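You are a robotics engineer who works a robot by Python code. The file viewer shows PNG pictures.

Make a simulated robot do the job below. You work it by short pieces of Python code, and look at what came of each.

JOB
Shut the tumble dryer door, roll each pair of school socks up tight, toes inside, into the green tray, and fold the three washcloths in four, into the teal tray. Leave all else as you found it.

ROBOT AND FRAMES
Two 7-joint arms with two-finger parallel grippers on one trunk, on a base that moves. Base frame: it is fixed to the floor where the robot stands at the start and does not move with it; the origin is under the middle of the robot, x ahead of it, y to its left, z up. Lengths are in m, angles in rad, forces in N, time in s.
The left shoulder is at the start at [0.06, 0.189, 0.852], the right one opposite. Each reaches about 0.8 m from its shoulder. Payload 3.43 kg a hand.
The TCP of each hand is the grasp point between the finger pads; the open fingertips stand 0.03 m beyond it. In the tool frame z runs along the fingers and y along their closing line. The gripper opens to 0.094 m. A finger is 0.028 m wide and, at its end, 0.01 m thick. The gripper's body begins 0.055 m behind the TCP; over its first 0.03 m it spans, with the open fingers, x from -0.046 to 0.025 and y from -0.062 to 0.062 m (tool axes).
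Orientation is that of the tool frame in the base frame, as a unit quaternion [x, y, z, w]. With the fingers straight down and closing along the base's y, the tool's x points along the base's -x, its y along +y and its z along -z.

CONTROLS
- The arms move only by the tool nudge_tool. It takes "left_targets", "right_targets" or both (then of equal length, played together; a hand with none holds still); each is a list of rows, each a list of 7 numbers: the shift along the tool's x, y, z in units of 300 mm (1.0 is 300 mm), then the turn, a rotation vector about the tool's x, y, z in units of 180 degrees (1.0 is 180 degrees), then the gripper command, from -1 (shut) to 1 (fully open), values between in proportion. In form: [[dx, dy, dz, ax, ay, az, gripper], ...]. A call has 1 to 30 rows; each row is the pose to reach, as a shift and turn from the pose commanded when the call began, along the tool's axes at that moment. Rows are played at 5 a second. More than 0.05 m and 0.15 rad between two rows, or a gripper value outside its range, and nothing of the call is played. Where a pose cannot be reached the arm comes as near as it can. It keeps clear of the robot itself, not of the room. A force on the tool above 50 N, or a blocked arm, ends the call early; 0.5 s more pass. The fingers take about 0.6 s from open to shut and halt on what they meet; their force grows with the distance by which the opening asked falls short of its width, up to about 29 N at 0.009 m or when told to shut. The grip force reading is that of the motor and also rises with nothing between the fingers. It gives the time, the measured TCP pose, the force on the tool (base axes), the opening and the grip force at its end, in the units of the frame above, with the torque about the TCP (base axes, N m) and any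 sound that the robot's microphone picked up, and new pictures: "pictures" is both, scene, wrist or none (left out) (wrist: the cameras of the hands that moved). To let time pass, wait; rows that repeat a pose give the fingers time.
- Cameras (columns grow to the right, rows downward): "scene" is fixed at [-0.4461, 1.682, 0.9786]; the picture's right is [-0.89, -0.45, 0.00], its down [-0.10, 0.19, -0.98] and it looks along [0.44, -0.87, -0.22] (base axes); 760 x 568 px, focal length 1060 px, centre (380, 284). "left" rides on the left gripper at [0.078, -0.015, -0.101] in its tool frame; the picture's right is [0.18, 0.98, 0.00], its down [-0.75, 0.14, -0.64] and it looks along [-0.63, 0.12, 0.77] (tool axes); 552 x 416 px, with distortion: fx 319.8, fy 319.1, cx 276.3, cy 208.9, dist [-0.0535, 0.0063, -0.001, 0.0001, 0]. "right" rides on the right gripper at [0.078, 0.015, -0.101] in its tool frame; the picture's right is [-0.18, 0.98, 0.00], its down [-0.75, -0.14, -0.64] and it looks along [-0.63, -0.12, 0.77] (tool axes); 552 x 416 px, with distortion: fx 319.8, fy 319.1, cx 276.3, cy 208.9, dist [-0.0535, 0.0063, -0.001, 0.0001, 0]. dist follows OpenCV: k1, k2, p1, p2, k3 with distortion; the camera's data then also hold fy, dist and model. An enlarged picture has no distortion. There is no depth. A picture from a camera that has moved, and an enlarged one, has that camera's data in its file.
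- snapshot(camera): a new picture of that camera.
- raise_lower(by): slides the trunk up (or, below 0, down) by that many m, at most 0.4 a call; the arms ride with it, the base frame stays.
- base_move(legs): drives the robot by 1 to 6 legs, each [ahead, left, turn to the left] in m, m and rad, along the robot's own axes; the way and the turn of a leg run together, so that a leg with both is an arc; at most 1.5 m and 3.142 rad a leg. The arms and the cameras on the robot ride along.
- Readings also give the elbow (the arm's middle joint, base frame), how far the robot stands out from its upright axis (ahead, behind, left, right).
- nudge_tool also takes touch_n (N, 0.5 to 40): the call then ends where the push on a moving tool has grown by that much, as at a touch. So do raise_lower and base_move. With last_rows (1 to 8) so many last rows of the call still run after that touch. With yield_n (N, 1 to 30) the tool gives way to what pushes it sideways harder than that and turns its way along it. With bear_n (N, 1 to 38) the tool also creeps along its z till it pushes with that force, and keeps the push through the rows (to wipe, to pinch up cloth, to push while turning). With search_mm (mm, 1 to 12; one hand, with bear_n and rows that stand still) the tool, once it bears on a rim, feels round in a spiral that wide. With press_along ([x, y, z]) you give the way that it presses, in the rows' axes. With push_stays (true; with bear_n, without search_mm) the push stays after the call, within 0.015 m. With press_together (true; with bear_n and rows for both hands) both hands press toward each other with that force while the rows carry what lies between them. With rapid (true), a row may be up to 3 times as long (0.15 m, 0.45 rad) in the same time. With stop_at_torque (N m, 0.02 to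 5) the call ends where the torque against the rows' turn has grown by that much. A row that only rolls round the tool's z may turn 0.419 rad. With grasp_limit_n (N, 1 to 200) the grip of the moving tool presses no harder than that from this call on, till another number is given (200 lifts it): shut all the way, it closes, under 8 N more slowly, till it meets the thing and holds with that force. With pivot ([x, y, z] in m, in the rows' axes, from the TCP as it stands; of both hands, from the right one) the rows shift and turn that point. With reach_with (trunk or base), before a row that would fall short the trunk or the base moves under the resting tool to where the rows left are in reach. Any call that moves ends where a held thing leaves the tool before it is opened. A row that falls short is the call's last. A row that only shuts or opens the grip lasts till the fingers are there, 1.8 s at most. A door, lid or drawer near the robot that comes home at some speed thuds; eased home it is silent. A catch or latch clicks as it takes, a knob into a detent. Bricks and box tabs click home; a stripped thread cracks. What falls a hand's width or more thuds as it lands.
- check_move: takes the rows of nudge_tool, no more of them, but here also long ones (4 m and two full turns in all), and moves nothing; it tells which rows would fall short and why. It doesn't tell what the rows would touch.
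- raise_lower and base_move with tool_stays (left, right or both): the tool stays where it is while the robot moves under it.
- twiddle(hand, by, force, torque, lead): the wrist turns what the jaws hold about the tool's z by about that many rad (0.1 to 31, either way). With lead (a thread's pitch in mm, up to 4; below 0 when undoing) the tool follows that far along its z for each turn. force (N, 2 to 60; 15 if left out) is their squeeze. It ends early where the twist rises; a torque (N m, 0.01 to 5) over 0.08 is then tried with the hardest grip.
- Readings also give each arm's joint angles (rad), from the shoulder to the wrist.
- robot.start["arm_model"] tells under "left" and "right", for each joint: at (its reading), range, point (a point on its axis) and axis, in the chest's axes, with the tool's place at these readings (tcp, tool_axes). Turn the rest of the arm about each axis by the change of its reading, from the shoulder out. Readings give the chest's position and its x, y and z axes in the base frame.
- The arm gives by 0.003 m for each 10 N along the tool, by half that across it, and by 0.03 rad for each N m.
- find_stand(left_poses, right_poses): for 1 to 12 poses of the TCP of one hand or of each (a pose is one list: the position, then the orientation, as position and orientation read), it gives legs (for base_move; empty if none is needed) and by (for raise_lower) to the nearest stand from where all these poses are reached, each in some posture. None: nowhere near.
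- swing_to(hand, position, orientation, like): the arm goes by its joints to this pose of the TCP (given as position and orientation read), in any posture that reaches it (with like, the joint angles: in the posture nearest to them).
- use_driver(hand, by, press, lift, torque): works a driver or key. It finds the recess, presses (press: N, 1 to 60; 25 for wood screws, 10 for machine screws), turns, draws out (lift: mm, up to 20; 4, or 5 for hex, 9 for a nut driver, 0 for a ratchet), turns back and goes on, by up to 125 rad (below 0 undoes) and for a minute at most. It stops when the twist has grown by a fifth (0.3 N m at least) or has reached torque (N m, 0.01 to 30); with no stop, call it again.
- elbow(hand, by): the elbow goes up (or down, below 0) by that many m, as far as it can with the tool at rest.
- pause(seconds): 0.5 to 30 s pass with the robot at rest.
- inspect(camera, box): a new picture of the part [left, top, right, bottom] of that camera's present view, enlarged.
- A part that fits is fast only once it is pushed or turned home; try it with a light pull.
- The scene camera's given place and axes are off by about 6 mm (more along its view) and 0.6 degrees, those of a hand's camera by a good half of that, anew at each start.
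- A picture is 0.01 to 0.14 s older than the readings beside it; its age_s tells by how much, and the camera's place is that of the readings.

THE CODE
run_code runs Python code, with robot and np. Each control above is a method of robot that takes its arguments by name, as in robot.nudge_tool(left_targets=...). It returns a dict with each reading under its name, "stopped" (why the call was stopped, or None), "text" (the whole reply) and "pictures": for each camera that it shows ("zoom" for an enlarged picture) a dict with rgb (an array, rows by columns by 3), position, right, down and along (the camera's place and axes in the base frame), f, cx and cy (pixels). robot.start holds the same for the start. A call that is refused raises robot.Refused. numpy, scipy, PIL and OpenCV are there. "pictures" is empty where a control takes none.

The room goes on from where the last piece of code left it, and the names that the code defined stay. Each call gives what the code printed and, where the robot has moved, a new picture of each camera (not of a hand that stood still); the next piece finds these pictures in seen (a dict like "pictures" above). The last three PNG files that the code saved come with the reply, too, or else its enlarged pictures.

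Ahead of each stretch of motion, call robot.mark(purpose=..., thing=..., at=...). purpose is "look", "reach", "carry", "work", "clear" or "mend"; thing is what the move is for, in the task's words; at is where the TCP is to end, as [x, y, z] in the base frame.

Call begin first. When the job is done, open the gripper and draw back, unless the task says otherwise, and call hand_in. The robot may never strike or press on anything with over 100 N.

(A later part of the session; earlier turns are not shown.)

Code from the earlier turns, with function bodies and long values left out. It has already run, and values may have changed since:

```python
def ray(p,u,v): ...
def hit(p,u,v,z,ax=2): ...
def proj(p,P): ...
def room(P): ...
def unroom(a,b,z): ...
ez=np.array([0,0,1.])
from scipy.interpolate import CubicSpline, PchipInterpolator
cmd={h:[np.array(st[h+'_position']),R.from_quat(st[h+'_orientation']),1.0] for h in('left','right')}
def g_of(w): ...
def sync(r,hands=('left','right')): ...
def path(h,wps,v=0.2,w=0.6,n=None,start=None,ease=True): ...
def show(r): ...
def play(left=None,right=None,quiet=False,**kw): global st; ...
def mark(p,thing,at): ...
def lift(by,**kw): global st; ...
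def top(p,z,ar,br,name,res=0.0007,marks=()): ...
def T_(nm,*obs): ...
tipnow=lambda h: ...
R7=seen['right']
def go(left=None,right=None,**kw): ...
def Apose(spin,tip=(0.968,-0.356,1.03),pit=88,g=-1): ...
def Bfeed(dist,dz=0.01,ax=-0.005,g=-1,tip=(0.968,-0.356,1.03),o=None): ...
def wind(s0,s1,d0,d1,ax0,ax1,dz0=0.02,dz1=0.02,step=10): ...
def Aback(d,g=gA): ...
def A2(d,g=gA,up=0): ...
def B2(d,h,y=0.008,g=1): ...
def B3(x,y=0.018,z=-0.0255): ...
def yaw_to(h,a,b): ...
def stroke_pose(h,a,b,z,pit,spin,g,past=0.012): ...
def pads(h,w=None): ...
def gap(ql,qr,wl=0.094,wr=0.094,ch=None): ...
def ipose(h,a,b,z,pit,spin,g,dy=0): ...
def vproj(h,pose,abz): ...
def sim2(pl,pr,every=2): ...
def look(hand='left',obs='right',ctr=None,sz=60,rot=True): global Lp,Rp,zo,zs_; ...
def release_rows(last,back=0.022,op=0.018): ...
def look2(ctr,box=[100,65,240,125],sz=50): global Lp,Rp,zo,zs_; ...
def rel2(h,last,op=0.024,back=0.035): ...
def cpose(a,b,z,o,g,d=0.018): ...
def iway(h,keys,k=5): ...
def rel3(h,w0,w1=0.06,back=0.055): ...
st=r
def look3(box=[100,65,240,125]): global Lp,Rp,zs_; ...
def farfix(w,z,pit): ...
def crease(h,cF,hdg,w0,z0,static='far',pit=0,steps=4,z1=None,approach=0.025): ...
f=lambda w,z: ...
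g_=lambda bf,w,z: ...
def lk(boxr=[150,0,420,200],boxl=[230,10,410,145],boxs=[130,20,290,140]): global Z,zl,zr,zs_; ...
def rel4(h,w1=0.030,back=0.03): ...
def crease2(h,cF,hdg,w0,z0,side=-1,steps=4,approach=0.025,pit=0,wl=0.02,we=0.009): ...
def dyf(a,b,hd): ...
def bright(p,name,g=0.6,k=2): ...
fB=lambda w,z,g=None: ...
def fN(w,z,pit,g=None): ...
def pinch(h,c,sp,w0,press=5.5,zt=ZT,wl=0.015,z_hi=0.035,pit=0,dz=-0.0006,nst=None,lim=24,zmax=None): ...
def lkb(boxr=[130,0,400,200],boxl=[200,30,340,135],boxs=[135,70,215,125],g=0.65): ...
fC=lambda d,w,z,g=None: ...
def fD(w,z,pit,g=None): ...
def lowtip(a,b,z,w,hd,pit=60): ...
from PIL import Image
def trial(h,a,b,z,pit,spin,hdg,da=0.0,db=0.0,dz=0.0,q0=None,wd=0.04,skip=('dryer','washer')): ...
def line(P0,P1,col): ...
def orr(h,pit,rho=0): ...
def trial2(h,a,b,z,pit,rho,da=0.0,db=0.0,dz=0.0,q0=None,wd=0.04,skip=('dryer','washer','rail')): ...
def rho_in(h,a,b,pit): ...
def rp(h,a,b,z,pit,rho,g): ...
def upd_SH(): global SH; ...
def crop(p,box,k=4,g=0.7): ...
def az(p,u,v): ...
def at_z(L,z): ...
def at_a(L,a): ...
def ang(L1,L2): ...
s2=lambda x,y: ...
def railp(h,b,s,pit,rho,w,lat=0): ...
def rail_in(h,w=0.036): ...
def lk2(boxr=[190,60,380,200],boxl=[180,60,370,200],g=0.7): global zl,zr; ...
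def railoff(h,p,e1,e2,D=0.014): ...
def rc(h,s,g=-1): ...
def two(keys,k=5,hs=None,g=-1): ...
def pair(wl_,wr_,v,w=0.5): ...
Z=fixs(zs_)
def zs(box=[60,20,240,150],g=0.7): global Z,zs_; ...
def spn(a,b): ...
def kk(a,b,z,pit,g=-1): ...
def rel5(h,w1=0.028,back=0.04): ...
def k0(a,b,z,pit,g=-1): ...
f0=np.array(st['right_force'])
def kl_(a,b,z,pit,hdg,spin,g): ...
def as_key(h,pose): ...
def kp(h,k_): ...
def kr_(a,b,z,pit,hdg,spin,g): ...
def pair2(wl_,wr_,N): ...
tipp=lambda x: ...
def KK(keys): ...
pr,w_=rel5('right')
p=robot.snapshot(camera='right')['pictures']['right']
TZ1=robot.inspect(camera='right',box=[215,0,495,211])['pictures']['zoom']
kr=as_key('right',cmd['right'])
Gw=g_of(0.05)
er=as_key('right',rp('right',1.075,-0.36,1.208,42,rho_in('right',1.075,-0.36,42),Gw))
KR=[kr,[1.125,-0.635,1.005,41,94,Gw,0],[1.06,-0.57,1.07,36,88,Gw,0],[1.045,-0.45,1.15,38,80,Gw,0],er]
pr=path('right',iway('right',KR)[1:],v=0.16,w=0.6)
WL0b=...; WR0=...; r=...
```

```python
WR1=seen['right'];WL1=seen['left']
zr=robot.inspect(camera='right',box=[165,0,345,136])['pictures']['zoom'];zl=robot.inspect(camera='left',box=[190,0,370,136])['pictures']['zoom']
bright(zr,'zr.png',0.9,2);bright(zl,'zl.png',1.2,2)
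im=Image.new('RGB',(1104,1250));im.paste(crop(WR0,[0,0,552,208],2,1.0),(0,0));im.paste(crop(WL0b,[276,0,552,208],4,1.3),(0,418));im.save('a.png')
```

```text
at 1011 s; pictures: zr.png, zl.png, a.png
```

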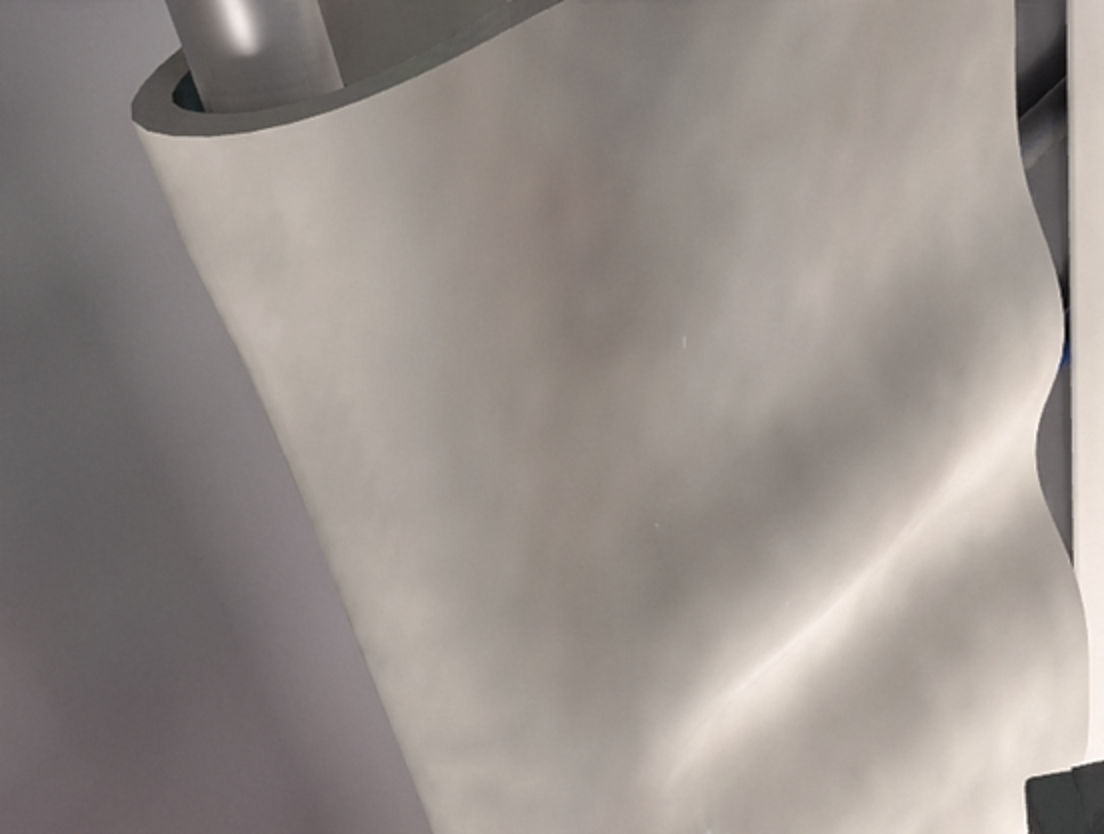

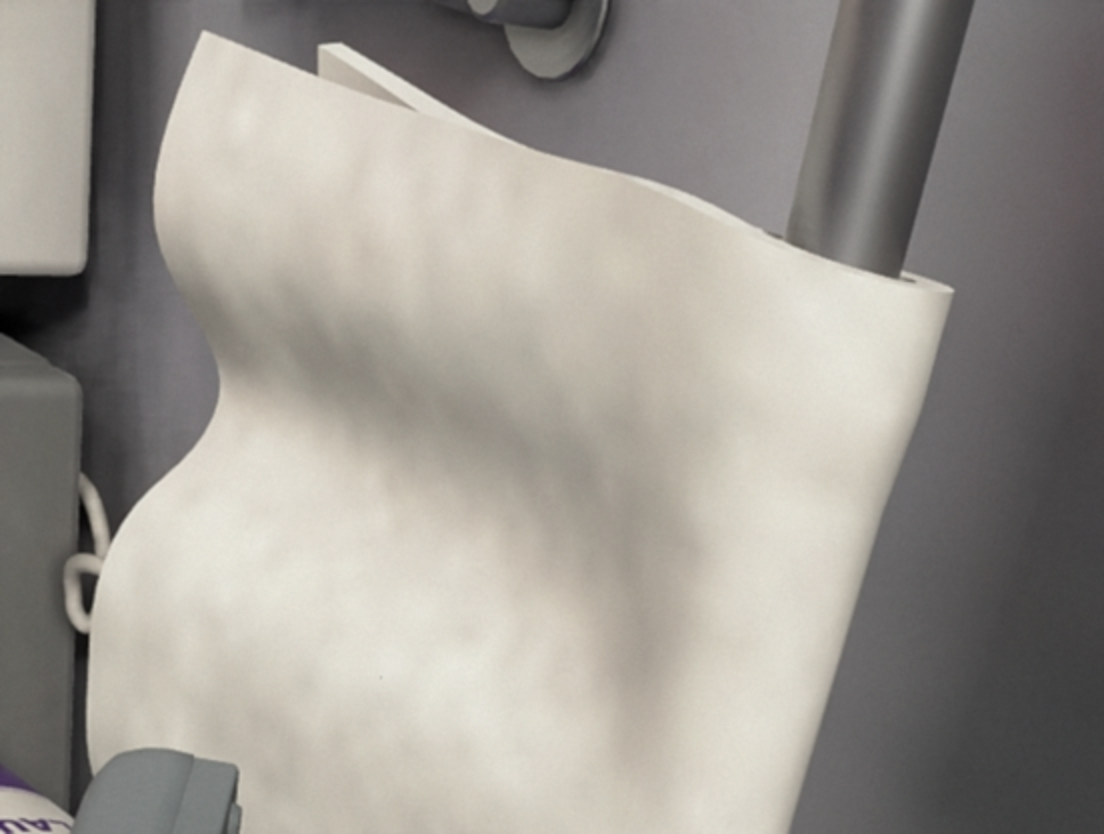

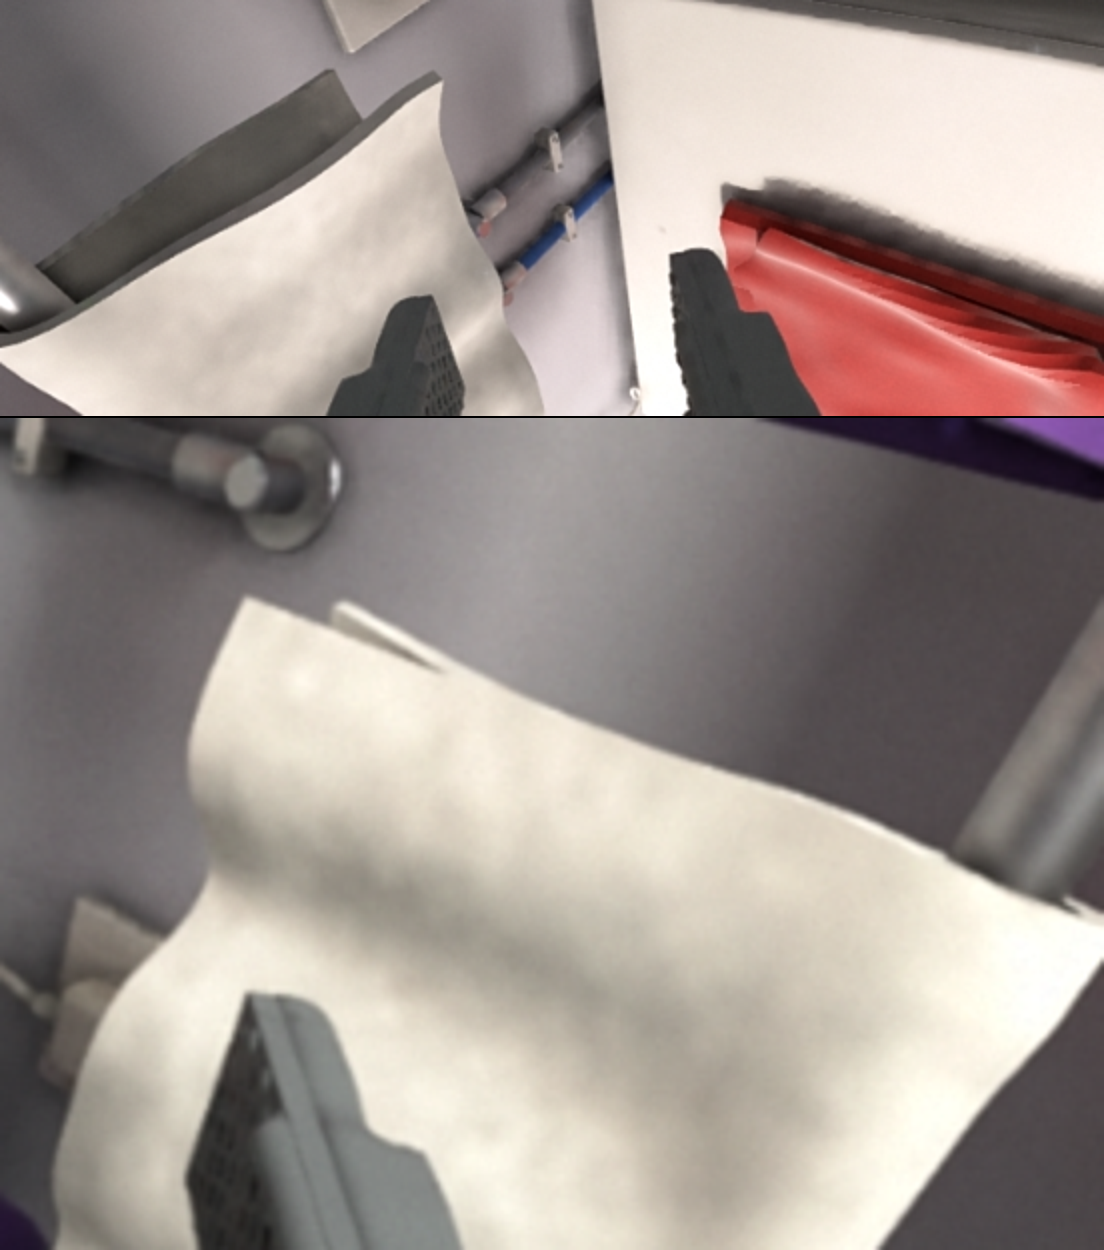

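```python
def mid(p,e1,e2):
    A_,B_=az(p,*e1),az(p,*e2);d=A_[1]+B_[1];return (A_[0],d/np.linalg.norm(d)),ang(A_,B_)
def cross2(L1,L2):
    s_=np.linalg.solve(np.array([L1[1],-L2[1]]).T,L2[0]-L1[0]);return L1[0]+L1[1]*s_[0],s_
c4=lambda x,y:(276+(x+.5)/4-.5,(y-418+.5)/4-.5)
Lr,ar_=mid(zr,s2(182,50),s2(333,50));Ll,al_=mid(zl,s2(815,120),s2(942,120))
Lr0,_=mid(WR0,s2(10,246),s2(0,327));Ll0,_=mid(WL0b,c4(985,800),c4(1085,840))
for nm,L1,L0,a_ in(('right',Lr,Lr0,ar_),('left',Ll,Ll0,al_)):
    X,s_=cross2(L1,L0);print(nm,np.round(X,4),'diam',round(a_*s_[0],4),'a@1.278',round(at_z(L1,1.278),4))
T_('front L',(zl,*s2(204,32)),(WL0b,*c4(246,598)));T_('back L',(zl,*s2(319,46)),(WL0b,*c4(332,606)))
print('apex L',room(hit(zl,*s2(952,291),1.2905)),'apex R',room(hit(zr,*s2(133,120),1.291)))
for nm,e,a_ in(('front R',s2(441,80),1.148),('back R',s2(332,70),1.178)):
    o_,d_=ray(WR0,*e);o_=room(o_);d_=room(d_);print(nm,[np.round(o_+d_*(x-o_[0])/d_[0],3) for x in(a_-0.01,a_,a_+0.01)])
T_('front R',(WR0,*s2(441,80)),(R7,617/3,80+199/3));T_('back R',(WR0,*s2(332,70)),(R7,613/3,80+228/3))
```

```text
right [1.1645 1.2844] diam 0.014 a@1.278 1.1733
left [1.1647 1.2765] diam 0.0136 a@1.278 1.1629
front L [ 1.1554 -0.1402  1.1624] [0.0004 0.0004]
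back L [ 1.1714 -0.1396  1.1683] [0.0004 0.0004]
apex L [ 1.1676 -0.1404  1.2905] apex R [ 1.1801 -0.3858  1.291 ]
front R [array([ 1.138, -0.385,  1.171]), array([ 1.148, -0.38 ,  1.164]), array([ 1.158, -0.374,  1.156])]
back R [array([ 1.168, -0.39 ,  1.184]), array([ 1.178, -0.386,  1.179]), array([ 1.188, -0.381,  1.174])]
front R [ 1.1494 -0.3745  1.1658] [0.0054 0.0054]
back R [ 1.1833 -0.3789  1.1794] [0.0054 0.0054]
at 1011 s; pictures: none, as the robot has not moved
```

```python
RAIL={'left':(1.1640,1.2772),'right':(1.1665,1.2825)}
CL={'left':dict(b=-0.180,pit=38,rho=-1.5),'right':dict(b=-0.345,pit=42,rho=14.5)}
def rail_in(h,w=0.036):
    c_=CL[h];sg=np.tan(np.radians(c_['rho']))*(1 if h=='left' else -1)
    return [railp(h,c_['b']+sg*0.03,-0.045,c_['pit'],c_['rho'],0.044),railp(h,c_['b']+sg*0.012,-0.02,c_['pit'],c_['rho'],w+0.002),railp(h,c_['b'],0.004,c_['pit'],c_['rho'],w)]
pl,pr=pair(rail_in('left'),rail_in('right'),0.08);sim2(pl,pr,3)
mark('reach','white washcloth',pr[-1][0])
r=go(left=pl,right=pr);print(tipnow('left'),tipnow('right'))
lk2([190,20,400,178],[170,20,380,178],1.0)
```

```text
0 [ 0.04  0.48 -0.24  1.6  -0.01  0.58 -1.59] 0.0 [-0.37  0.59 -0.2   1.37  0.01  0.61 -1.31] 0.0 (0.106, 'body', 'body') {} {}
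3 [ 0.04  0.65 -0.26  1.37 -0.01  0.7  -1.59] 0.0 [-0.35  0.74 -0.21  1.19  0.02  0.66 -1.33] 0.0 (0.102, 'body', 'body') {'rail': (0.049, 'fing')} {'rail': (0.044, 'fing')}
6 [ 0.04  0.8  -0.26  1.21 -0.01  0.73 -1.6 ] 0.0 [-0.34  0.89 -0.22  1.03  0.03  0.67 -1.34] 0.0 (0.095, 'body', 'body') {'rail': (0.015, 'fing'), 'bar': (0.045, 'fing')} {'rail': (0.011, 'fing'), 'bar': (0.042, 'fing')}
8 [ 0.04  0.85 -0.25  1.16 -0.01  0.71 -1.6 ] 0.0 [-0.34  0.96 -0.22  0.96  0.03  0.68 -1.34] 0.0 (0.093, 'body', 'body') {'rail': (0.003, 'fing'), 'bar': (0.033, 'fing')} {'rail': (-0.002, 'fing'), 'bar': (0.03, 'fing')}
t=1014.0 stopped=None
 left: room[ 1.1473 -0.181   1.2988] F[-0.1  0.4  1.8] w=0.0351 gf=0.1 q[ 0.03  0.83 -0.24  1.17 -0.01  0.71 -1.59]
 right: room[ 1.1491 -0.3526  1.302 ] F[-1.8  0.6 -0.4] w=0.0369 gf=0.0 q[-0.34  0.93 -0.2   0.97  0.02  0.67 -1.34]
 | left joints allow a turn about the tool's z of: [1.396, -4.538] | right joints allow a turn about the tool's z of: [4.363, -1.571] | stops so far: 1
[ 1.1657 -0.1802  1.2751] [ 1.1686 -0.3451  1.2804]
at 1014 s; pictures: scene, right, left, zr.png, zl.png
```

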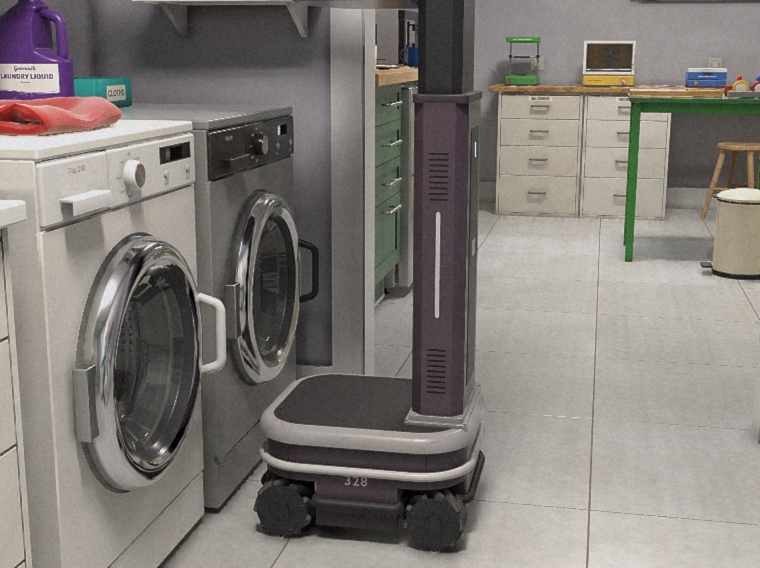

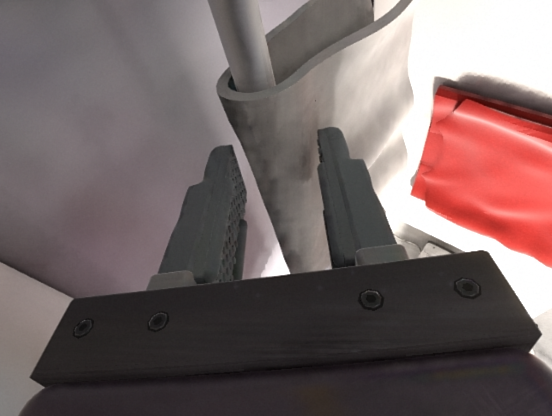

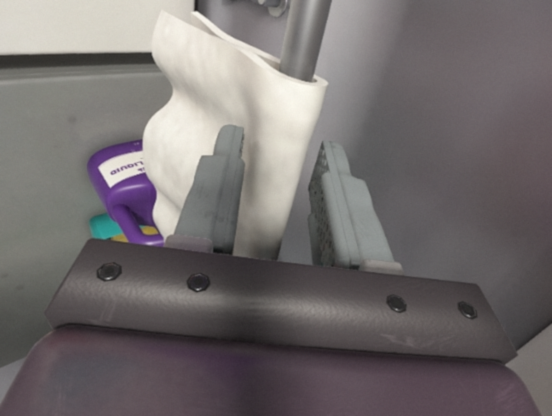

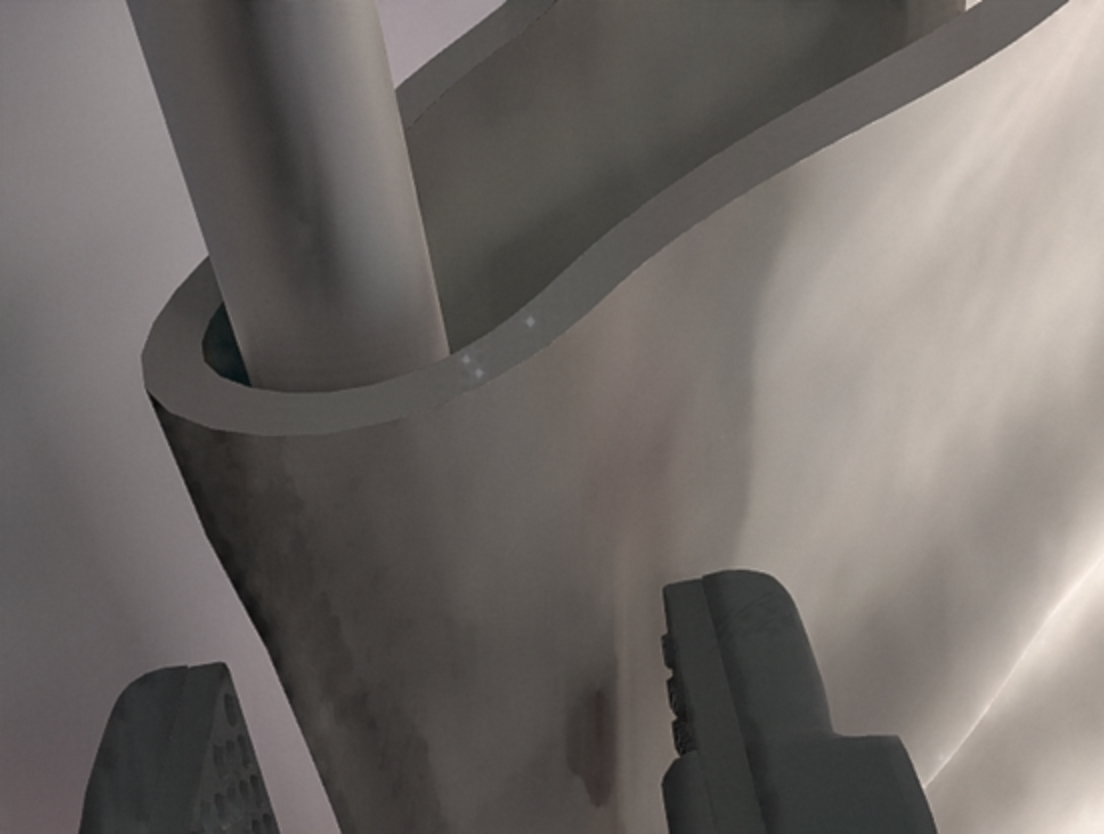

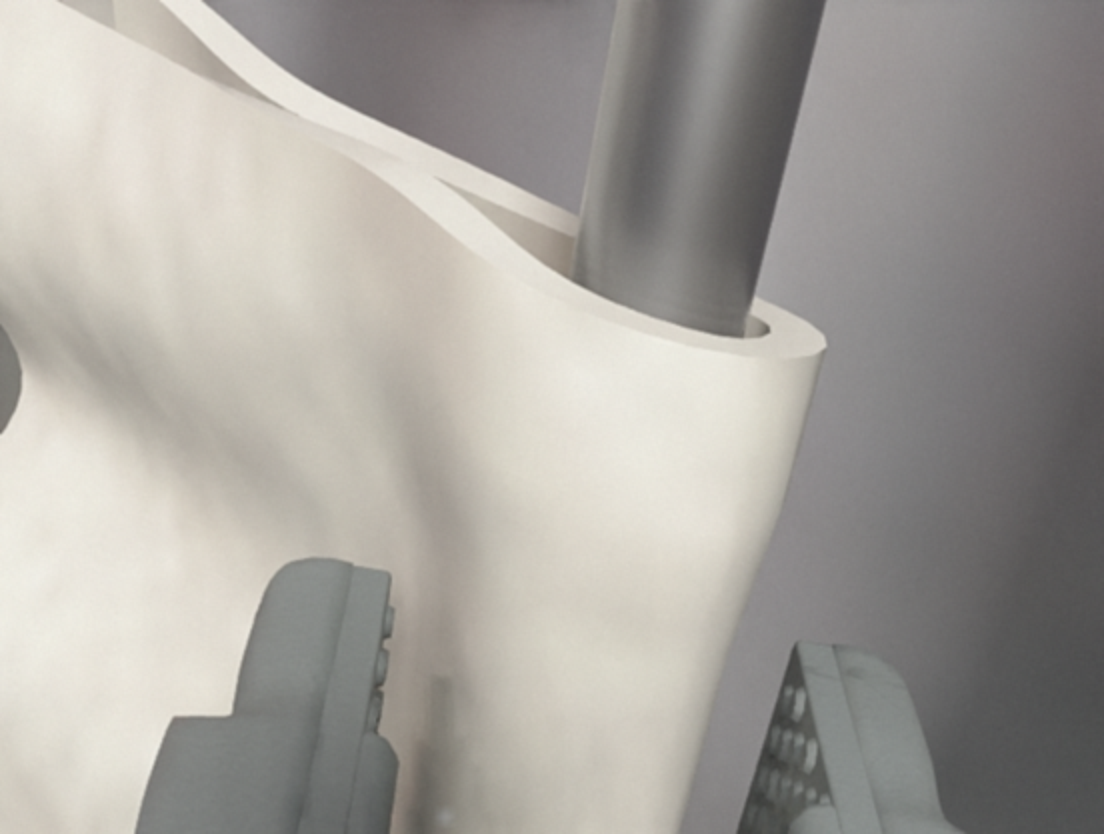

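```python
def railoff(h,p,e1,e2,D=0.014):
    A_,B_=az(p,*e1),az(p,*e2);d=(A_[1]+B_[1])/np.linalg.norm(A_[1]+B_[1]);dist=D/2/np.sin(ang(A_,B_)/2);X=A_[0]+d*dist
    tp=tipnow(h)[[0,2]];p_=np.radians(CL[h]['pit']);v=X-tp;al,la=v@[np.sin(p_),-np.cos(p_)],v@[np.cos(p_),np.sin(p_)]+(0.0012 if h=='right' else -0.0013)
    print(h,'rail',np.round(X,4),'along',round(al,4),'lat',round(la,4));return la
def recentre(h,la):
    p_=np.radians(CL[h]['pit']);up_=np.array([np.cos(p_),np.sin(p_)]);tp=tipnow(h)[[0,2]];want=room(tipp(cmd[h]))[[0,2]]
    CL[h]['lat']=float(np.clip(la,-0.004,0.004))
recentre('right',railoff('right',zr,s2(191,200),s2(419,200)));recentre('left',railoff('left',zl,s2(591,150),s2(789,150)))
print(CL)
def rail_close(thing):
    global f0
    f0={h:np.array(st[h+'_force']) for h in cmd}
    mark('reach',thing,cmd['right'][0])
    r=play(left=[rc('left',0.004)]*3,right=[rc('right',0.004)]*3,grasp_limit_n=6)
    F={h:room(np.array(st[h+'_force'])-f0[h]) for h in cmd};print({h:np.round(F[h],1) for h in F})
    if r['stopped'] or max(np.linalg.norm(v) for v in F.values())>7 or not all(0.016<st[h+'_width']<0.024 for h in cmd): print('CHECK');return
    mark('carry',thing,rc('right',-0.016)[0])
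    ss=np.arange(0.002,-0.0161,-0.002)
    return play(left=[rc('left',s) for s in ss],right=[rc('right',s) for s in ss])
r=rail_close('white washcloth')
lk2([170,20,400,190],[160,20,390,190],1.0)
```

```text
right rail [1.164 1.284] along -0.0058 lat 0.0002
left rail [1.1644 1.2775] along -0.0027 lat -0.0008
{'left': {'b': -0.18, 'pit': 38, 'rho': -1.5, 'lat': -0.0007925829515443228}, 'right': {'b': -0.345, 'pit': 42, 'rho': 14.5, 'lat': 0.0001513991871274435}}
t=1016.3 stopped=None
 left: room[ 1.1466 -0.1812  1.2984] F[-0.7  1.8  1.8] w=0.0195 gf=6.1 q[ 0.03  0.83 -0.24  1.18 -0.02  0.71 -1.58]
 right: room[ 1.1492 -0.3526  1.303 ] F[ 0.3 -0.2  2. ] w=0.0195 gf=5.9 q[-0.34  0.92 -0.2   0.98  0.02  0.66 -1.33]
 | left joints allow a turn about the tool's z of: [1.396, -4.538] | right joints allow a turn about the tool's z of: [4.363, -1.571] | stops so far: 1
{'left': array([-0.2,  1.5,  0. ]), 'right': array([ 1.8, -1.3,  2.4])}
t=1018.9 stopped=None
 left: room[ 1.1346 -0.1816  1.3148] F[0.  0.3 1.5] w=0.0126 gf=3.8 q[ 0.03  0.78 -0.24  1.22 -0.01  0.73 -1.59]
 right: room[ 1.1357 -0.3521  1.3171] F[-1.3  0.3 -0.6] w=0.009 gf=4.3 q[-0.35  0.87 -0.2   1.04  0.01  0.67 -1.32]
 | left joints allow a turn about the tool's z of: [1.396, -4.538] | right joints allow a turn about the tool's z of: [4.363, -1.571] | stops so far: 1
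at 1020 s; pictures: scene, right, left, zr.png, zl.png
```

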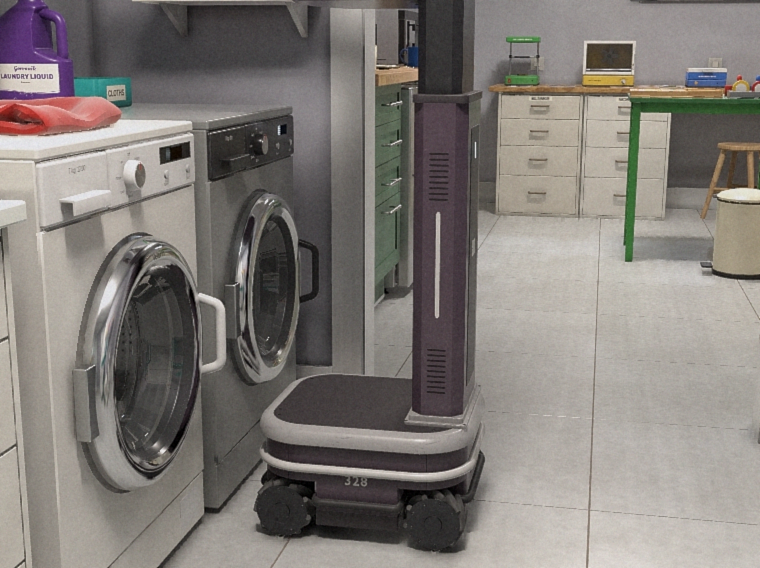

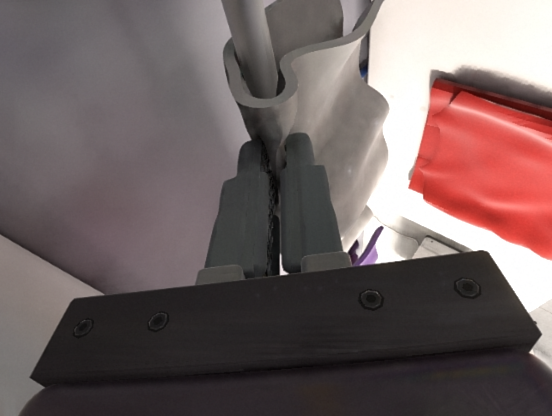

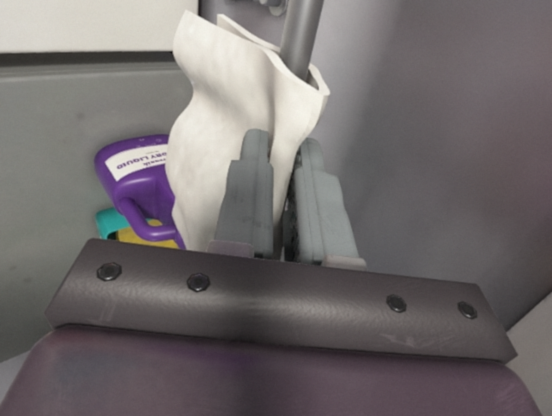

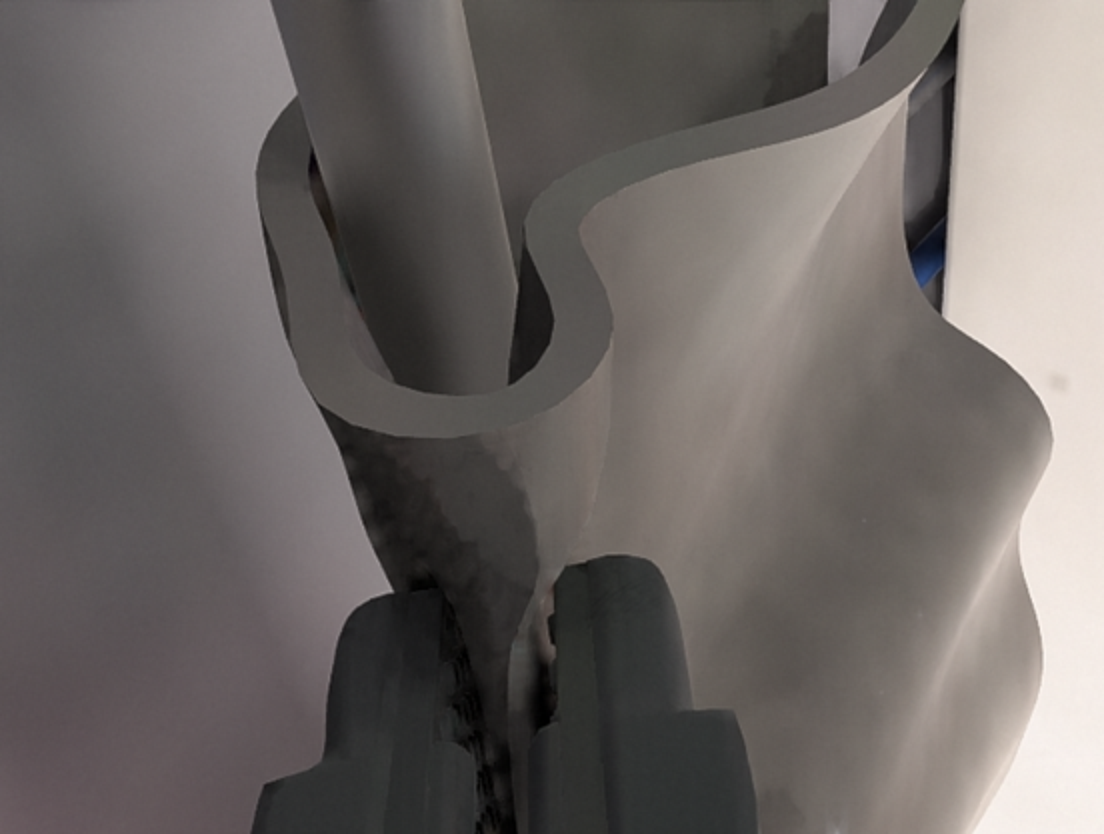

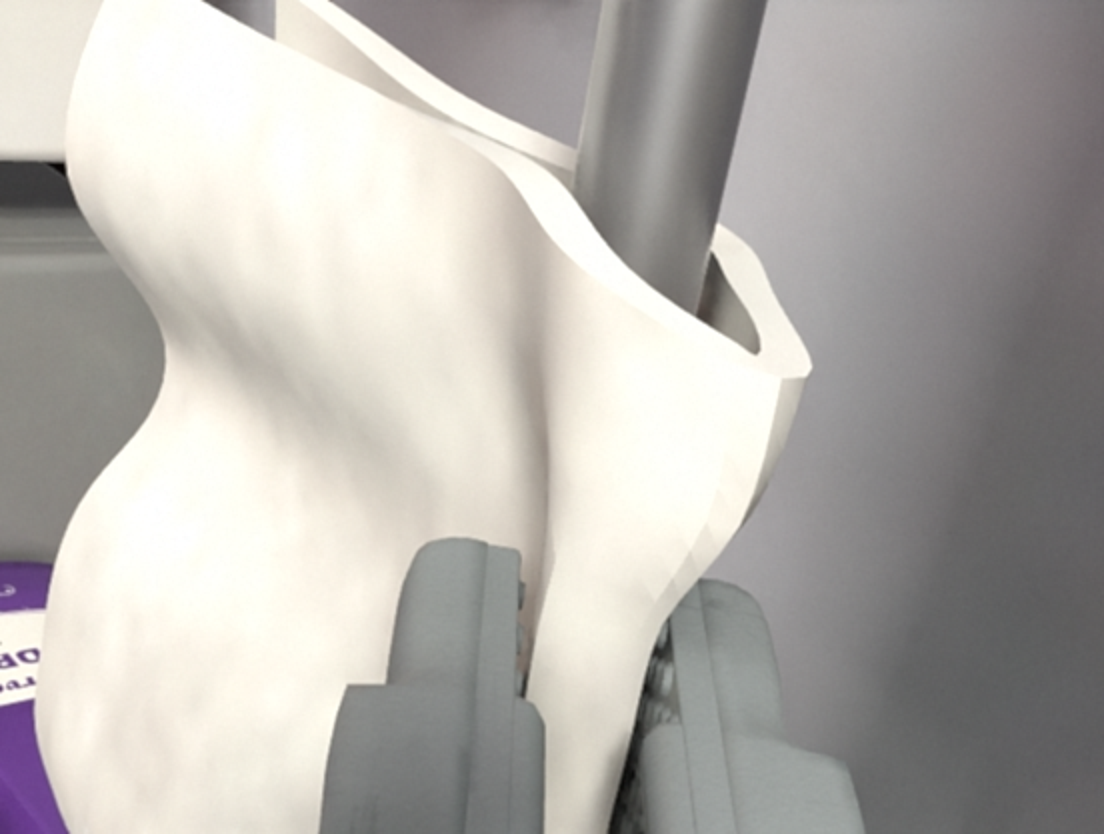

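```python
def two2(keys,rl,rr,hs,off=(0.0005,0.001,0.0),k=5):
    """keys: (a,bc,z,pitch); fixed rolls; off: half difference right minus left in a, z"""
    K=np.array(keys,float);f=PchipInterpolator(np.arange(len(K)),K);U=[f(u) for u in np.linspace(0,len(K)-1,k*(len(K)-1)+1)]
    return [rp('left',x[0]-off[0],x[1]+hs,x[2]-off[1],x[3],rl,-1) for x in U],[rp('right',x[0]+off[0],x[1]-hs,x[2]+off[1],x[3],rr,-1) for x in U]
print(tipnow('left'),tipnow('right'))
HSw=0.082;bc=-0.2625
K=[(1.137,bc,1.324,42),(1.108,bc,1.368,46),(1.072,bc,1.378,47),(1.05,bc,1.32,46),(1.048,bc,1.22,46),(1.05,bc-0.005,1.13,46),(1.06,-0.33,1.06,47),(1.075,-0.42,1.02,46),(1.078,-0.45,1.0,44)]
wl_,wr_=two2(K,-1.8,16.5,HSw);pl,pr=pair(wl_,wr_,0.125);sim2(pl,pr,2)
print(rho_in('left',1.05,bc+HSw,46),rho_in('right',1.05,bc-HSw,46))
```

```text
[ 1.153  -0.1807  1.2911] [ 1.1552 -0.3447  1.2956]
0 [ 0.04  0.73 -0.24  1.27 -0.01  0.68 -1.59] 0.0 [-0.35  0.84 -0.21  1.05  0.04  0.68 -1.35] 0.0 (0.093, 'body', 'body') {'rail': (0.022, 'fing')} {'rail': (0.02, 'fing')}
2 [ 0.03  0.64 -0.24  1.36 -0.01  0.63 -1.59] 0.0 [-0.35  0.77 -0.21  1.11  0.07  0.69 -1.37] 0.0 (0.095, 'body', 'body') {'rail': (0.038, 'fing')} {'rail': (0.038, 'fing'), 'upshelf': (0.049, 'fing')}
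4 [ 0.04  0.55 -0.25  1.44 -0.01  0.61 -1.59] 0.0 [-0.37  0.67 -0.22  1.2   0.03  0.65 -1.34] 0.0 (0.095, 'body', 'body') {} {}
6 [ 0.04  0.41 -0.24  1.6  -0.    0.55 -1.6 ] 0.0 [-0.4   0.53 -0.2   1.39 -0.02  0.57 -1.28] 0.0 (0.095, 'body', 'body') {} {}
8 [ 0.04  0.32 -0.2   1.78  0.    0.43 -1.6 ] 0.0 [-0.42  0.44 -0.15  1.57 -0.06  0.44 -1.23] 0.0 (0.095, 'body', 'body') {} {}
10 [ 0.04  0.32 -0.14  1.89  0.01  0.26 -1.61] 0.0 [-0.43  0.43 -0.09  1.68 -0.1   0.28 -1.18] 0.0 (0.095, 'body', 'body') {} {}
12 [ 0.04  0.36 -0.08  1.97  0.01  0.08 -1.62] 0.0 [-0.43  0.46 -0.01  1.75 -0.26  0.11 -1.02] 0.0 (0.095, 'body', 'body') {'rail': (0.044, 'fing')} {'rail': (0.042, 'fing')}
14 [ 0.04  0.43 -0.01  2.01 -0.01 -0.09 -1.59] 0.0 [-0.43  0.24  0.61  1.41 -0.64  0.05 -0.63] 0.0 (0.095, 'body', 'body') {'rail': (0.044, 'fing')} {'rail': (0.042, 'fing')}
16 [ 0.03  0.53  0.05  2.01  0.03 -0.25 -1.62] 0.0 [-0.42  0.13  1.07  1.07 -0.73  0.03 -0.56] 0.0 (0.095, 'body', 'body') {'rail': (0.042, 'fing')} {'rail': (0.04, 'fing')}
18 [-0.03  0.63  0.1   1.98  0.14 -0.38 -1.68] 0.0 [-0.36  0.12  1.32  0.87 -0.76 -0.03 -0.56] 0.0 (0.095, 'body', 'body') {'rail': (0.039, 'fing')} {'rail': (0.037, 'fing')}
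20 [-0.13  0.72  0.11  1.93  0.28 -0.45 -1.74] 0.0 [-0.27  0.15  1.4   0.82 -0.79 -0.12 -0.6 ] 0.0 (0.095, 'body', 'body') {'rail': (0.041, 'fing')} {'rail': (0.044, 'fing')}
22 [-0.22  0.8   0.1   1.87  0.43 -0.47 -1.81] 0.0 [-0.18  0.21  1.36  0.86 -0.85 -0.21 -0.6 ] 0.0 (0.095, 'body', 'body') {'rail': (0.048, 'fing')} {}
24 [-0.29  0.87  0.08  1.8   0.57 -0.46 -1.89] 0.0 [-0.09  0.28  1.29  0.9  -0.94 -0.27 -0.58] 0.0 (0.095, 'body', 'body') {} {}
26 [-0.36  0.93  0.05  1.74  0.71 -0.44 -1.97] 0.0 [-0.02  0.35  1.23  0.92 -1.02 -0.32 -0.56] 0.0 (0.095, 'body', 'body') {} {}
28 [-0.4   1.01  0.02  1.67  0.86 -0.41 -2.09] 0.0 [ 0.04  0.45  1.14  0.95 -1.12 -0.35 -0.5 ] 0.0 (0.095, 'body', 'body') {'bottle': (0.044, 'fing')} {}
-1.8814848325042104 17.696944702602938
at 1020 s; pictures: none, as the robot has not moved
```

```python
show(st)
bc=-0.2625
print(HSw)
for a_,p_ in[(1.155,42),(1.137,42),(1.108,46),(1.072,47),(1.05,46)]:
    print(a_,p_,rho_in('left',a_,bc+HSw,p_),rho_in('right',a_,bc-HSw,p_))
```

```text
t=1018.9 stopped=None
 left: room[ 1.1346 -0.1816  1.3148] F[0.  0.3 1.5] w=0.0126 gf=3.8 q[ 0.03  0.78 -0.24  1.22 -0.01  0.73 -1.59]
 right: room[ 1.1357 -0.3521  1.3171] F[-1.3  0.3 -0.6] w=0.009 gf=4.3 q[-0.35  0.87 -0.2   1.04  0.01  0.67 -1.32]
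 | left joints allow a turn about the tool's z of: [1.396, -4.538] | right joints allow a turn about the tool's z of: [4.363, -1.571] | stops so far: 1
0.082
1.155 42 -1.4644637695162988 13.943150337822637
1.137 42 -1.5066374061533432 14.328948733819628
1.108 46 -1.6984263770453938 16.0655293769763
1.072 47 -1.8377561303080785 17.309429182441235
1.05 46 -1.8814848325042104 17.696944702602938
at 1020 s; pictures: none, as the robot has not moved
```

```python
bc=-0.2625
K=[(1.137,bc,1.324,42),(1.108,bc,1.368,46),(1.072,bc,1.378,47),(1.05,bc,1.32,46),(1.048,bc,1.22,46),(1.05,bc,1.12,47),(1.06,-0.32,1.05,47),(1.075,-0.42,1.015,46),(1.078,-0.45,1.0,44)]
wl_,wr_=two2(K,-1.8,17.7,HSw); pl,pr=pair(wl_,wr_,0.125)
print(len(pl),len(pr))
sim2(pl,pr,1)
```

```text
29 29
0 [ 0.04  0.73 -0.24  1.27 -0.01  0.68 -1.59] 0.0 [-0.34  0.84 -0.2   1.06  0.06  0.67 -1.37] 0.0 (0.095, 'body', 'body') {'rail': (0.022, 'fing')} {'rail': (0.02, 'fing')}
1 [ 0.03  0.68 -0.24  1.32 -0.01  0.65 -1.59] 0.0 [-0.34  0.8  -0.21  1.08  0.11  0.68 -1.4 ] 0.0 (0.096, 'body', 'body') {'rail': (0.029, 'fing')} {'rail': (0.028, 'fing')}
2 [ 0.03  0.64 -0.24  1.36 -0.01  0.63 -1.59] 0.0 [-0.34  0.77 -0.21  1.12  0.11  0.68 -1.41] 0.0 (0.097, 'body', 'body') {'rail': (0.038, 'fing')} {'rail': (0.038, 'fing'), 'upshelf': (0.049, 'fing')}
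3 [ 0.04  0.6  -0.24  1.4  -0.01  0.62 -1.59] 0.0 [-0.35  0.72 -0.21  1.16  0.09  0.66 -1.4 ] 0.0 (0.097, 'body', 'body') {'upshelf': (0.049, 'fing')} {'upshelf': (0.047, 'fing')}
4 [ 0.04  0.54 -0.25  1.44 -0.01  0.61 -1.59] 0.0 [-0.36  0.66 -0.21  1.22  0.07  0.63 -1.38] 0.0 (0.097, 'body', 'body') {} {}
5 [ 0.04  0.48 -0.25  1.52 -0.    0.58 -1.6 ] 0.0 [-0.37  0.59 -0.21  1.31  0.05  0.59 -1.36] 0.0 (0.097, 'body', 'body') {} {}
6 [ 0.04  0.4  -0.24  1.61 -0.    0.55 -1.6 ] 0.0 [-0.39  0.51 -0.2   1.41  0.03  0.55 -1.33] 0.0 (0.097, 'body', 'body') {} {}
7 [ 0.04  0.35 -0.22  1.71  0.    0.49 -1.6 ] 0.0 [-0.41  0.46 -0.17  1.51  0.01  0.49 -1.3 ] 0.0 (0.097, 'body', 'body') {} {}
8 [ 0.04  0.32 -0.2   1.79  0.    0.42 -1.61] 0.0 [-0.41  0.43 -0.14  1.59  0.    0.41 -1.29] 0.0 (0.097, 'body', 'body') {} {}
9 [ 0.04  0.32 -0.17  1.85  0.    0.34 -1.61] 0.0 [-0.42  0.43 -0.11  1.65  0.    0.33 -1.29] 0.0 (0.097, 'body', 'body') {} {}
10 [ 0.04  0.33 -0.14  1.9   0.01  0.25 -1.61] 0.0 [-0.42  0.43 -0.08  1.69 -0.    0.25 -1.29] 0.0 (0.097, 'body', 'body') {} {}
11 [ 0.04  0.34 -0.1   1.94  0.01  0.16 -1.61] 0.0 [-0.42  0.45 -0.05  1.73 -0.    0.16 -1.28] 0.0 (0.097, 'body', 'body') {} {'rail': (0.048, 'fing')}
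12 [ 0.04  0.37 -0.07  1.97  0.01  0.07 -1.62] 0.0 [-0.42  0.47 -0.02  1.76 -0.01  0.08 -1.28] 0.0 (0.097, 'body', 'body') {'rail': (0.044, 'fing')} {'rail': (0.042, 'fing')}
13 [ 0.04  0.4  -0.04  2.   -0.02 -0.03 -1.58] 0.0 [-0.42  0.5   0.01  1.79  0.02 -0.01 -1.3 ] 0.0 (0.097, 'body', 'body') {'rail': (0.044, 'fing')} {'rail': (0.042, 'fing')}
14 [ 0.04  0.44 -0.    2.01 -0.02 -0.12 -1.58] 0.0 [-0.42  0.54  0.04  1.8   0.02 -0.09 -1.31] 0.0 (0.097, 'body', 'body') {'rail': (0.044, 'fing')} {'rail': (0.042, 'fing')}
15 [ 0.04  0.49  0.03  2.02 -0.01 -0.22 -1.59] 0.0 [-0.42  0.58  0.08  1.81  0.03 -0.18 -1.31] 0.0 (0.097, 'body', 'body') {'rail': (0.044, 'fing')} {'rail': (0.042, 'fing')}
16 [ 0.04  0.54  0.06  2.02 -0.01 -0.31 -1.6 ] 0.0 [-0.42  0.63  0.1   1.8   0.02 -0.26 -1.31] 0.0 (0.097, 'body', 'body') {'rail': (0.043, 'fing')} {'rail': (0.041, 'fing')}
17 [ 0.03  0.6   0.09  2.    0.02 -0.38 -1.61] 0.0 [-0.41  0.68  0.13  1.79 -0.01 -0.32 -1.29] 0.0 (0.097, 'body', 'body') {'rail': (0.042, 'fing')} {'rail': (0.04, 'fing')}
18 [-0.01  0.66  0.11  1.98  0.08 -0.42 -1.65] 0.0 [-0.37  0.71  0.15  1.79 -0.08 -0.38 -1.24] 0.0 (0.098, 'body', 'body') {'rail': (0.04, 'fing')} {'rail': (0.038, 'fing')}
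19 [-0.05  0.7   0.12  1.95  0.16 -0.46 -1.68] 0.0 [-0.33  0.74  0.17  1.79 -0.16 -0.42 -1.21] 0.0 (0.098, 'body', 'body') {'rail': (0.042, 'fing')} {'rail': (0.04, 'fing')}
20 [-0.1   0.75  0.13  1.92  0.23 -0.48 -1.71] 0.0 [-0.28  0.77  0.18  1.78 -0.22 -0.46 -1.18] 0.0 (0.098, 'body', 'body') {'rail': (0.047, 'fing')} {'rail': (0.047, 'fing')}
21 [-0.15  0.78  0.12  1.89  0.31 -0.49 -1.74] 0.0 [-0.23  0.79  0.19  1.78 -0.29 -0.49 -1.15] 0.0 (0.098, 'body', 'body') {} {}
22 [-0.2   0.82  0.12  1.86  0.38 -0.48 -1.78] 0.0 [-0.18  0.8   0.19  1.78 -0.36 -0.51 -1.12] 0.0 (0.098, 'body', 'body') {} {}
23 [-0.24  0.85  0.1   1.83  0.46 -0.48 -1.82] 0.0 [-0.13  0.82  0.19  1.77 -0.43 -0.52 -1.1 ] 0.0 (0.098, 'body', 'body') {} {}
24 [-0.28  0.88  0.09  1.8   0.54 -0.47 -1.86] 0.0 [-0.09  0.84  0.18  1.77 -0.49 -0.53 -1.07] 0.0 (0.098, 'body', 'body') {} {'bottle': (0.049, 'fing')}
25 [-0.32  0.91  0.08  1.77  0.61 -0.46 -1.91] 0.0 [-0.05  0.85  0.18  1.76 -0.55 -0.53 -1.04] 0.0 (0.098, 'body', 'body') {} {'bottle': (0.049, 'fing')}
26 [-0.35  0.94  0.06  1.74  0.68 -0.45 -1.95] 0.0 [-0.01  0.87  0.17  1.75 -0.61 -0.54 -1.02] 0.0 (0.098, 'body', 'body') {} {}
27 [-0.38  0.97  0.04  1.71  0.76 -0.44 -2.01] 0.0 [ 0.02  0.89  0.17  1.73 -0.67 -0.54 -0.99] 0.0 (0.098, 'body', 'body') {} {}
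28 [-0.4   1.01  0.02  1.67  0.86 -0.41 -2.09] 0.0 [ 0.05  0.92  0.15  1.71 -0.75 -0.52 -0.93] 0.0 (0.097, 'body', 'body') {'bottle': (0.044, 'fing')} {}
at 1020 s; pictures: none, as the robot has not moved
```

```python
mark('carry','white washcloth',pr[-1][0])
r=go(left=pl,right=pr,grasp_limit_n=20)
print(tipnow('left'),tipnow('right'))
zs([40,40,340,265])
```

```text
t=1026.7 stopped=None
 left: room[ 1.057  -0.3692  1.0212] F[0.  0.1 1.7] w=0.0102 gf=16.1 q[-0.4   0.99  0.06  1.65  0.87 -0.41 -2.09]
 right: room[ 1.0586 -0.5411  1.0217] F[-1.   0.3 -0.8] w=0.006 gf=18.8 q[ 0.05  0.84  0.3   1.62 -0.75 -0.51 -0.92]
 | left joints allow a turn about the tool's z of: [0.873, -6.283] | right joints allow a turn about the tool's z of: [3.84, -3.142] | stops so far: 1
[ 1.0778 -0.3681  0.9996] [ 1.0785 -0.532   1.0012]
at 1027 s; pictures: scene, right, left, z.png
```

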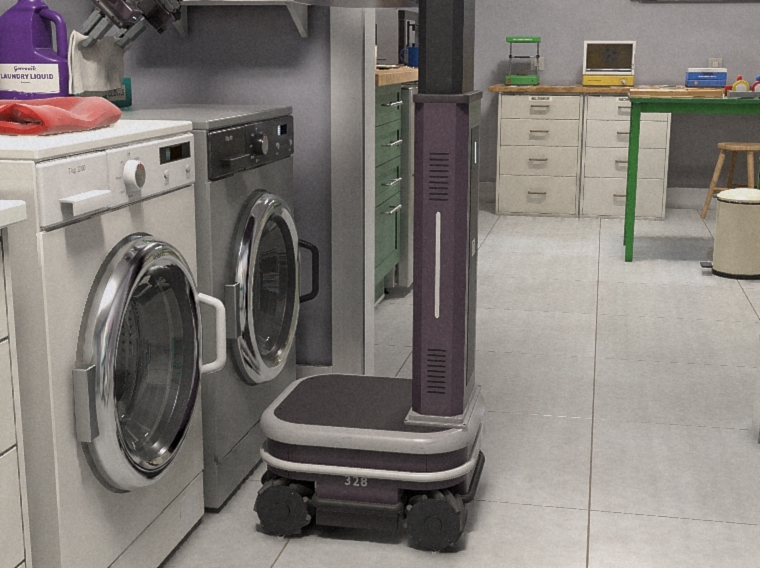

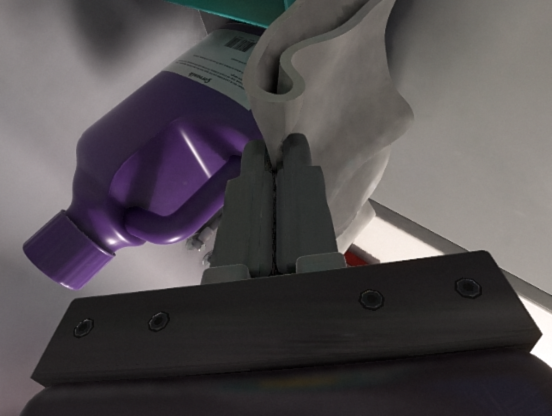

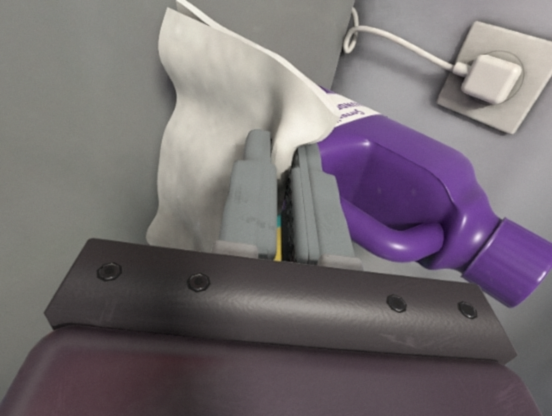

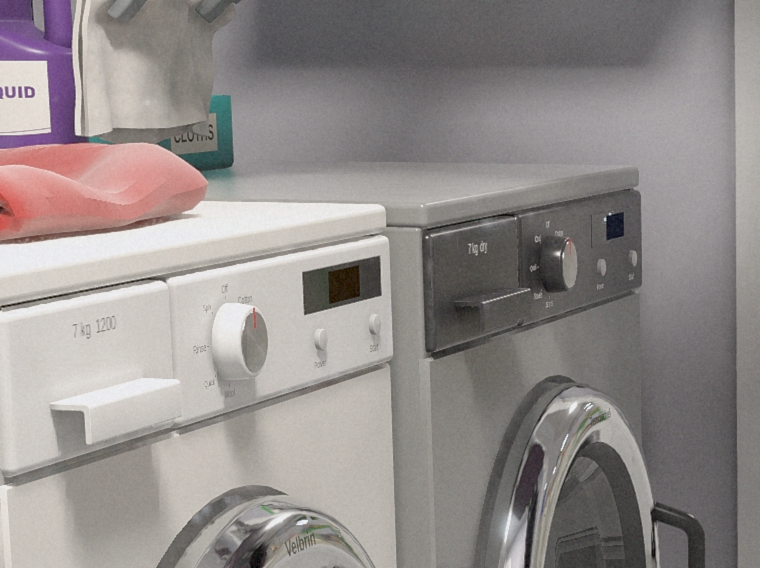

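```python
zs([30,0,170,105])
for b in (-0.325,-0.45,-0.575):
    print(b,[np.round(proj(Z,unroom([1.085,b,z])),0) if 'proj' in globals() else None for z in (0.8545,0.89,0.9,1.0)])
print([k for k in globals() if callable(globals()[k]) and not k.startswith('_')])
```

```text
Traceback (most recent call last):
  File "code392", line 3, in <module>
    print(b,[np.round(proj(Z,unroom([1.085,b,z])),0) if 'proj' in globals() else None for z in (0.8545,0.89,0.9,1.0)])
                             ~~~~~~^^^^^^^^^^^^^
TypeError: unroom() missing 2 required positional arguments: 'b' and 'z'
at 1027 s; pictures: z.png
```

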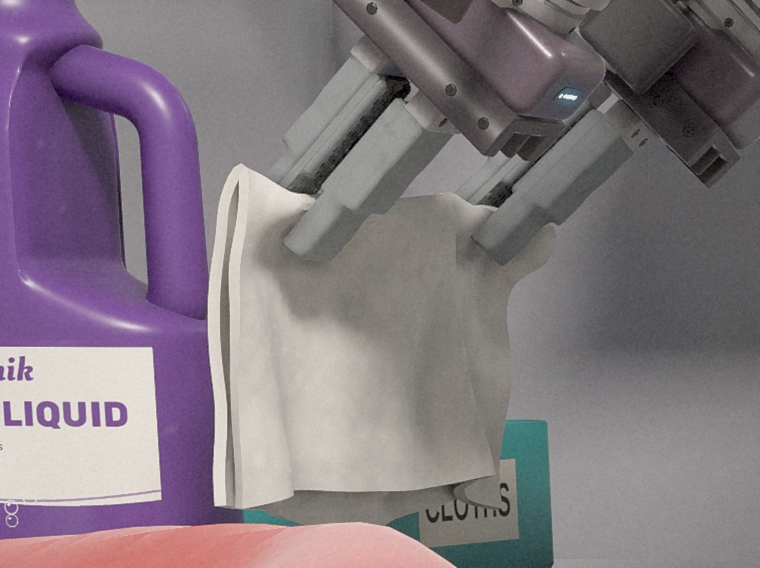

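```python
def at_b(p,u,v,b):
    o=room(p['position']);d=np.array(p['along'])+np.array(p['right'])*(u-p['cx'])/p['f']+np.array(p['down'])*(v-p['cy'])/p['f']
    d=room(d)-room(np.zeros(3));return np.round(o+d*(b-o[1])/d[1],4)
print(at_b(Z,222,505,-0.325),at_b(Z,240,165,-0.325),at_b(Z,380,492,-0.45),at_b(Z,380,520,-0.45),at_b(Z,495,475,-0.575),at_b(Z,495,505,-0.575),at_b(Z,552,228,-0.575))
print(at_b(Z,292,250,-0.354),at_b(Z,480,252,-0.52))
```

```text
[ 1.088  -0.325   0.9022] [ 1.072  -0.325   1.0293] [ 1.0834 -0.45    0.9032] [ 1.0841 -0.45    0.892 ] [ 1.0913 -0.575   0.9063] [ 1.092  -0.575   0.8937] [ 1.0598 -0.575   1.0088]
[ 1.0673 -0.354   0.998 ] [ 1.0672 -0.52    0.9986]
at 1027 s; pictures: none, as the robot has not moved
```

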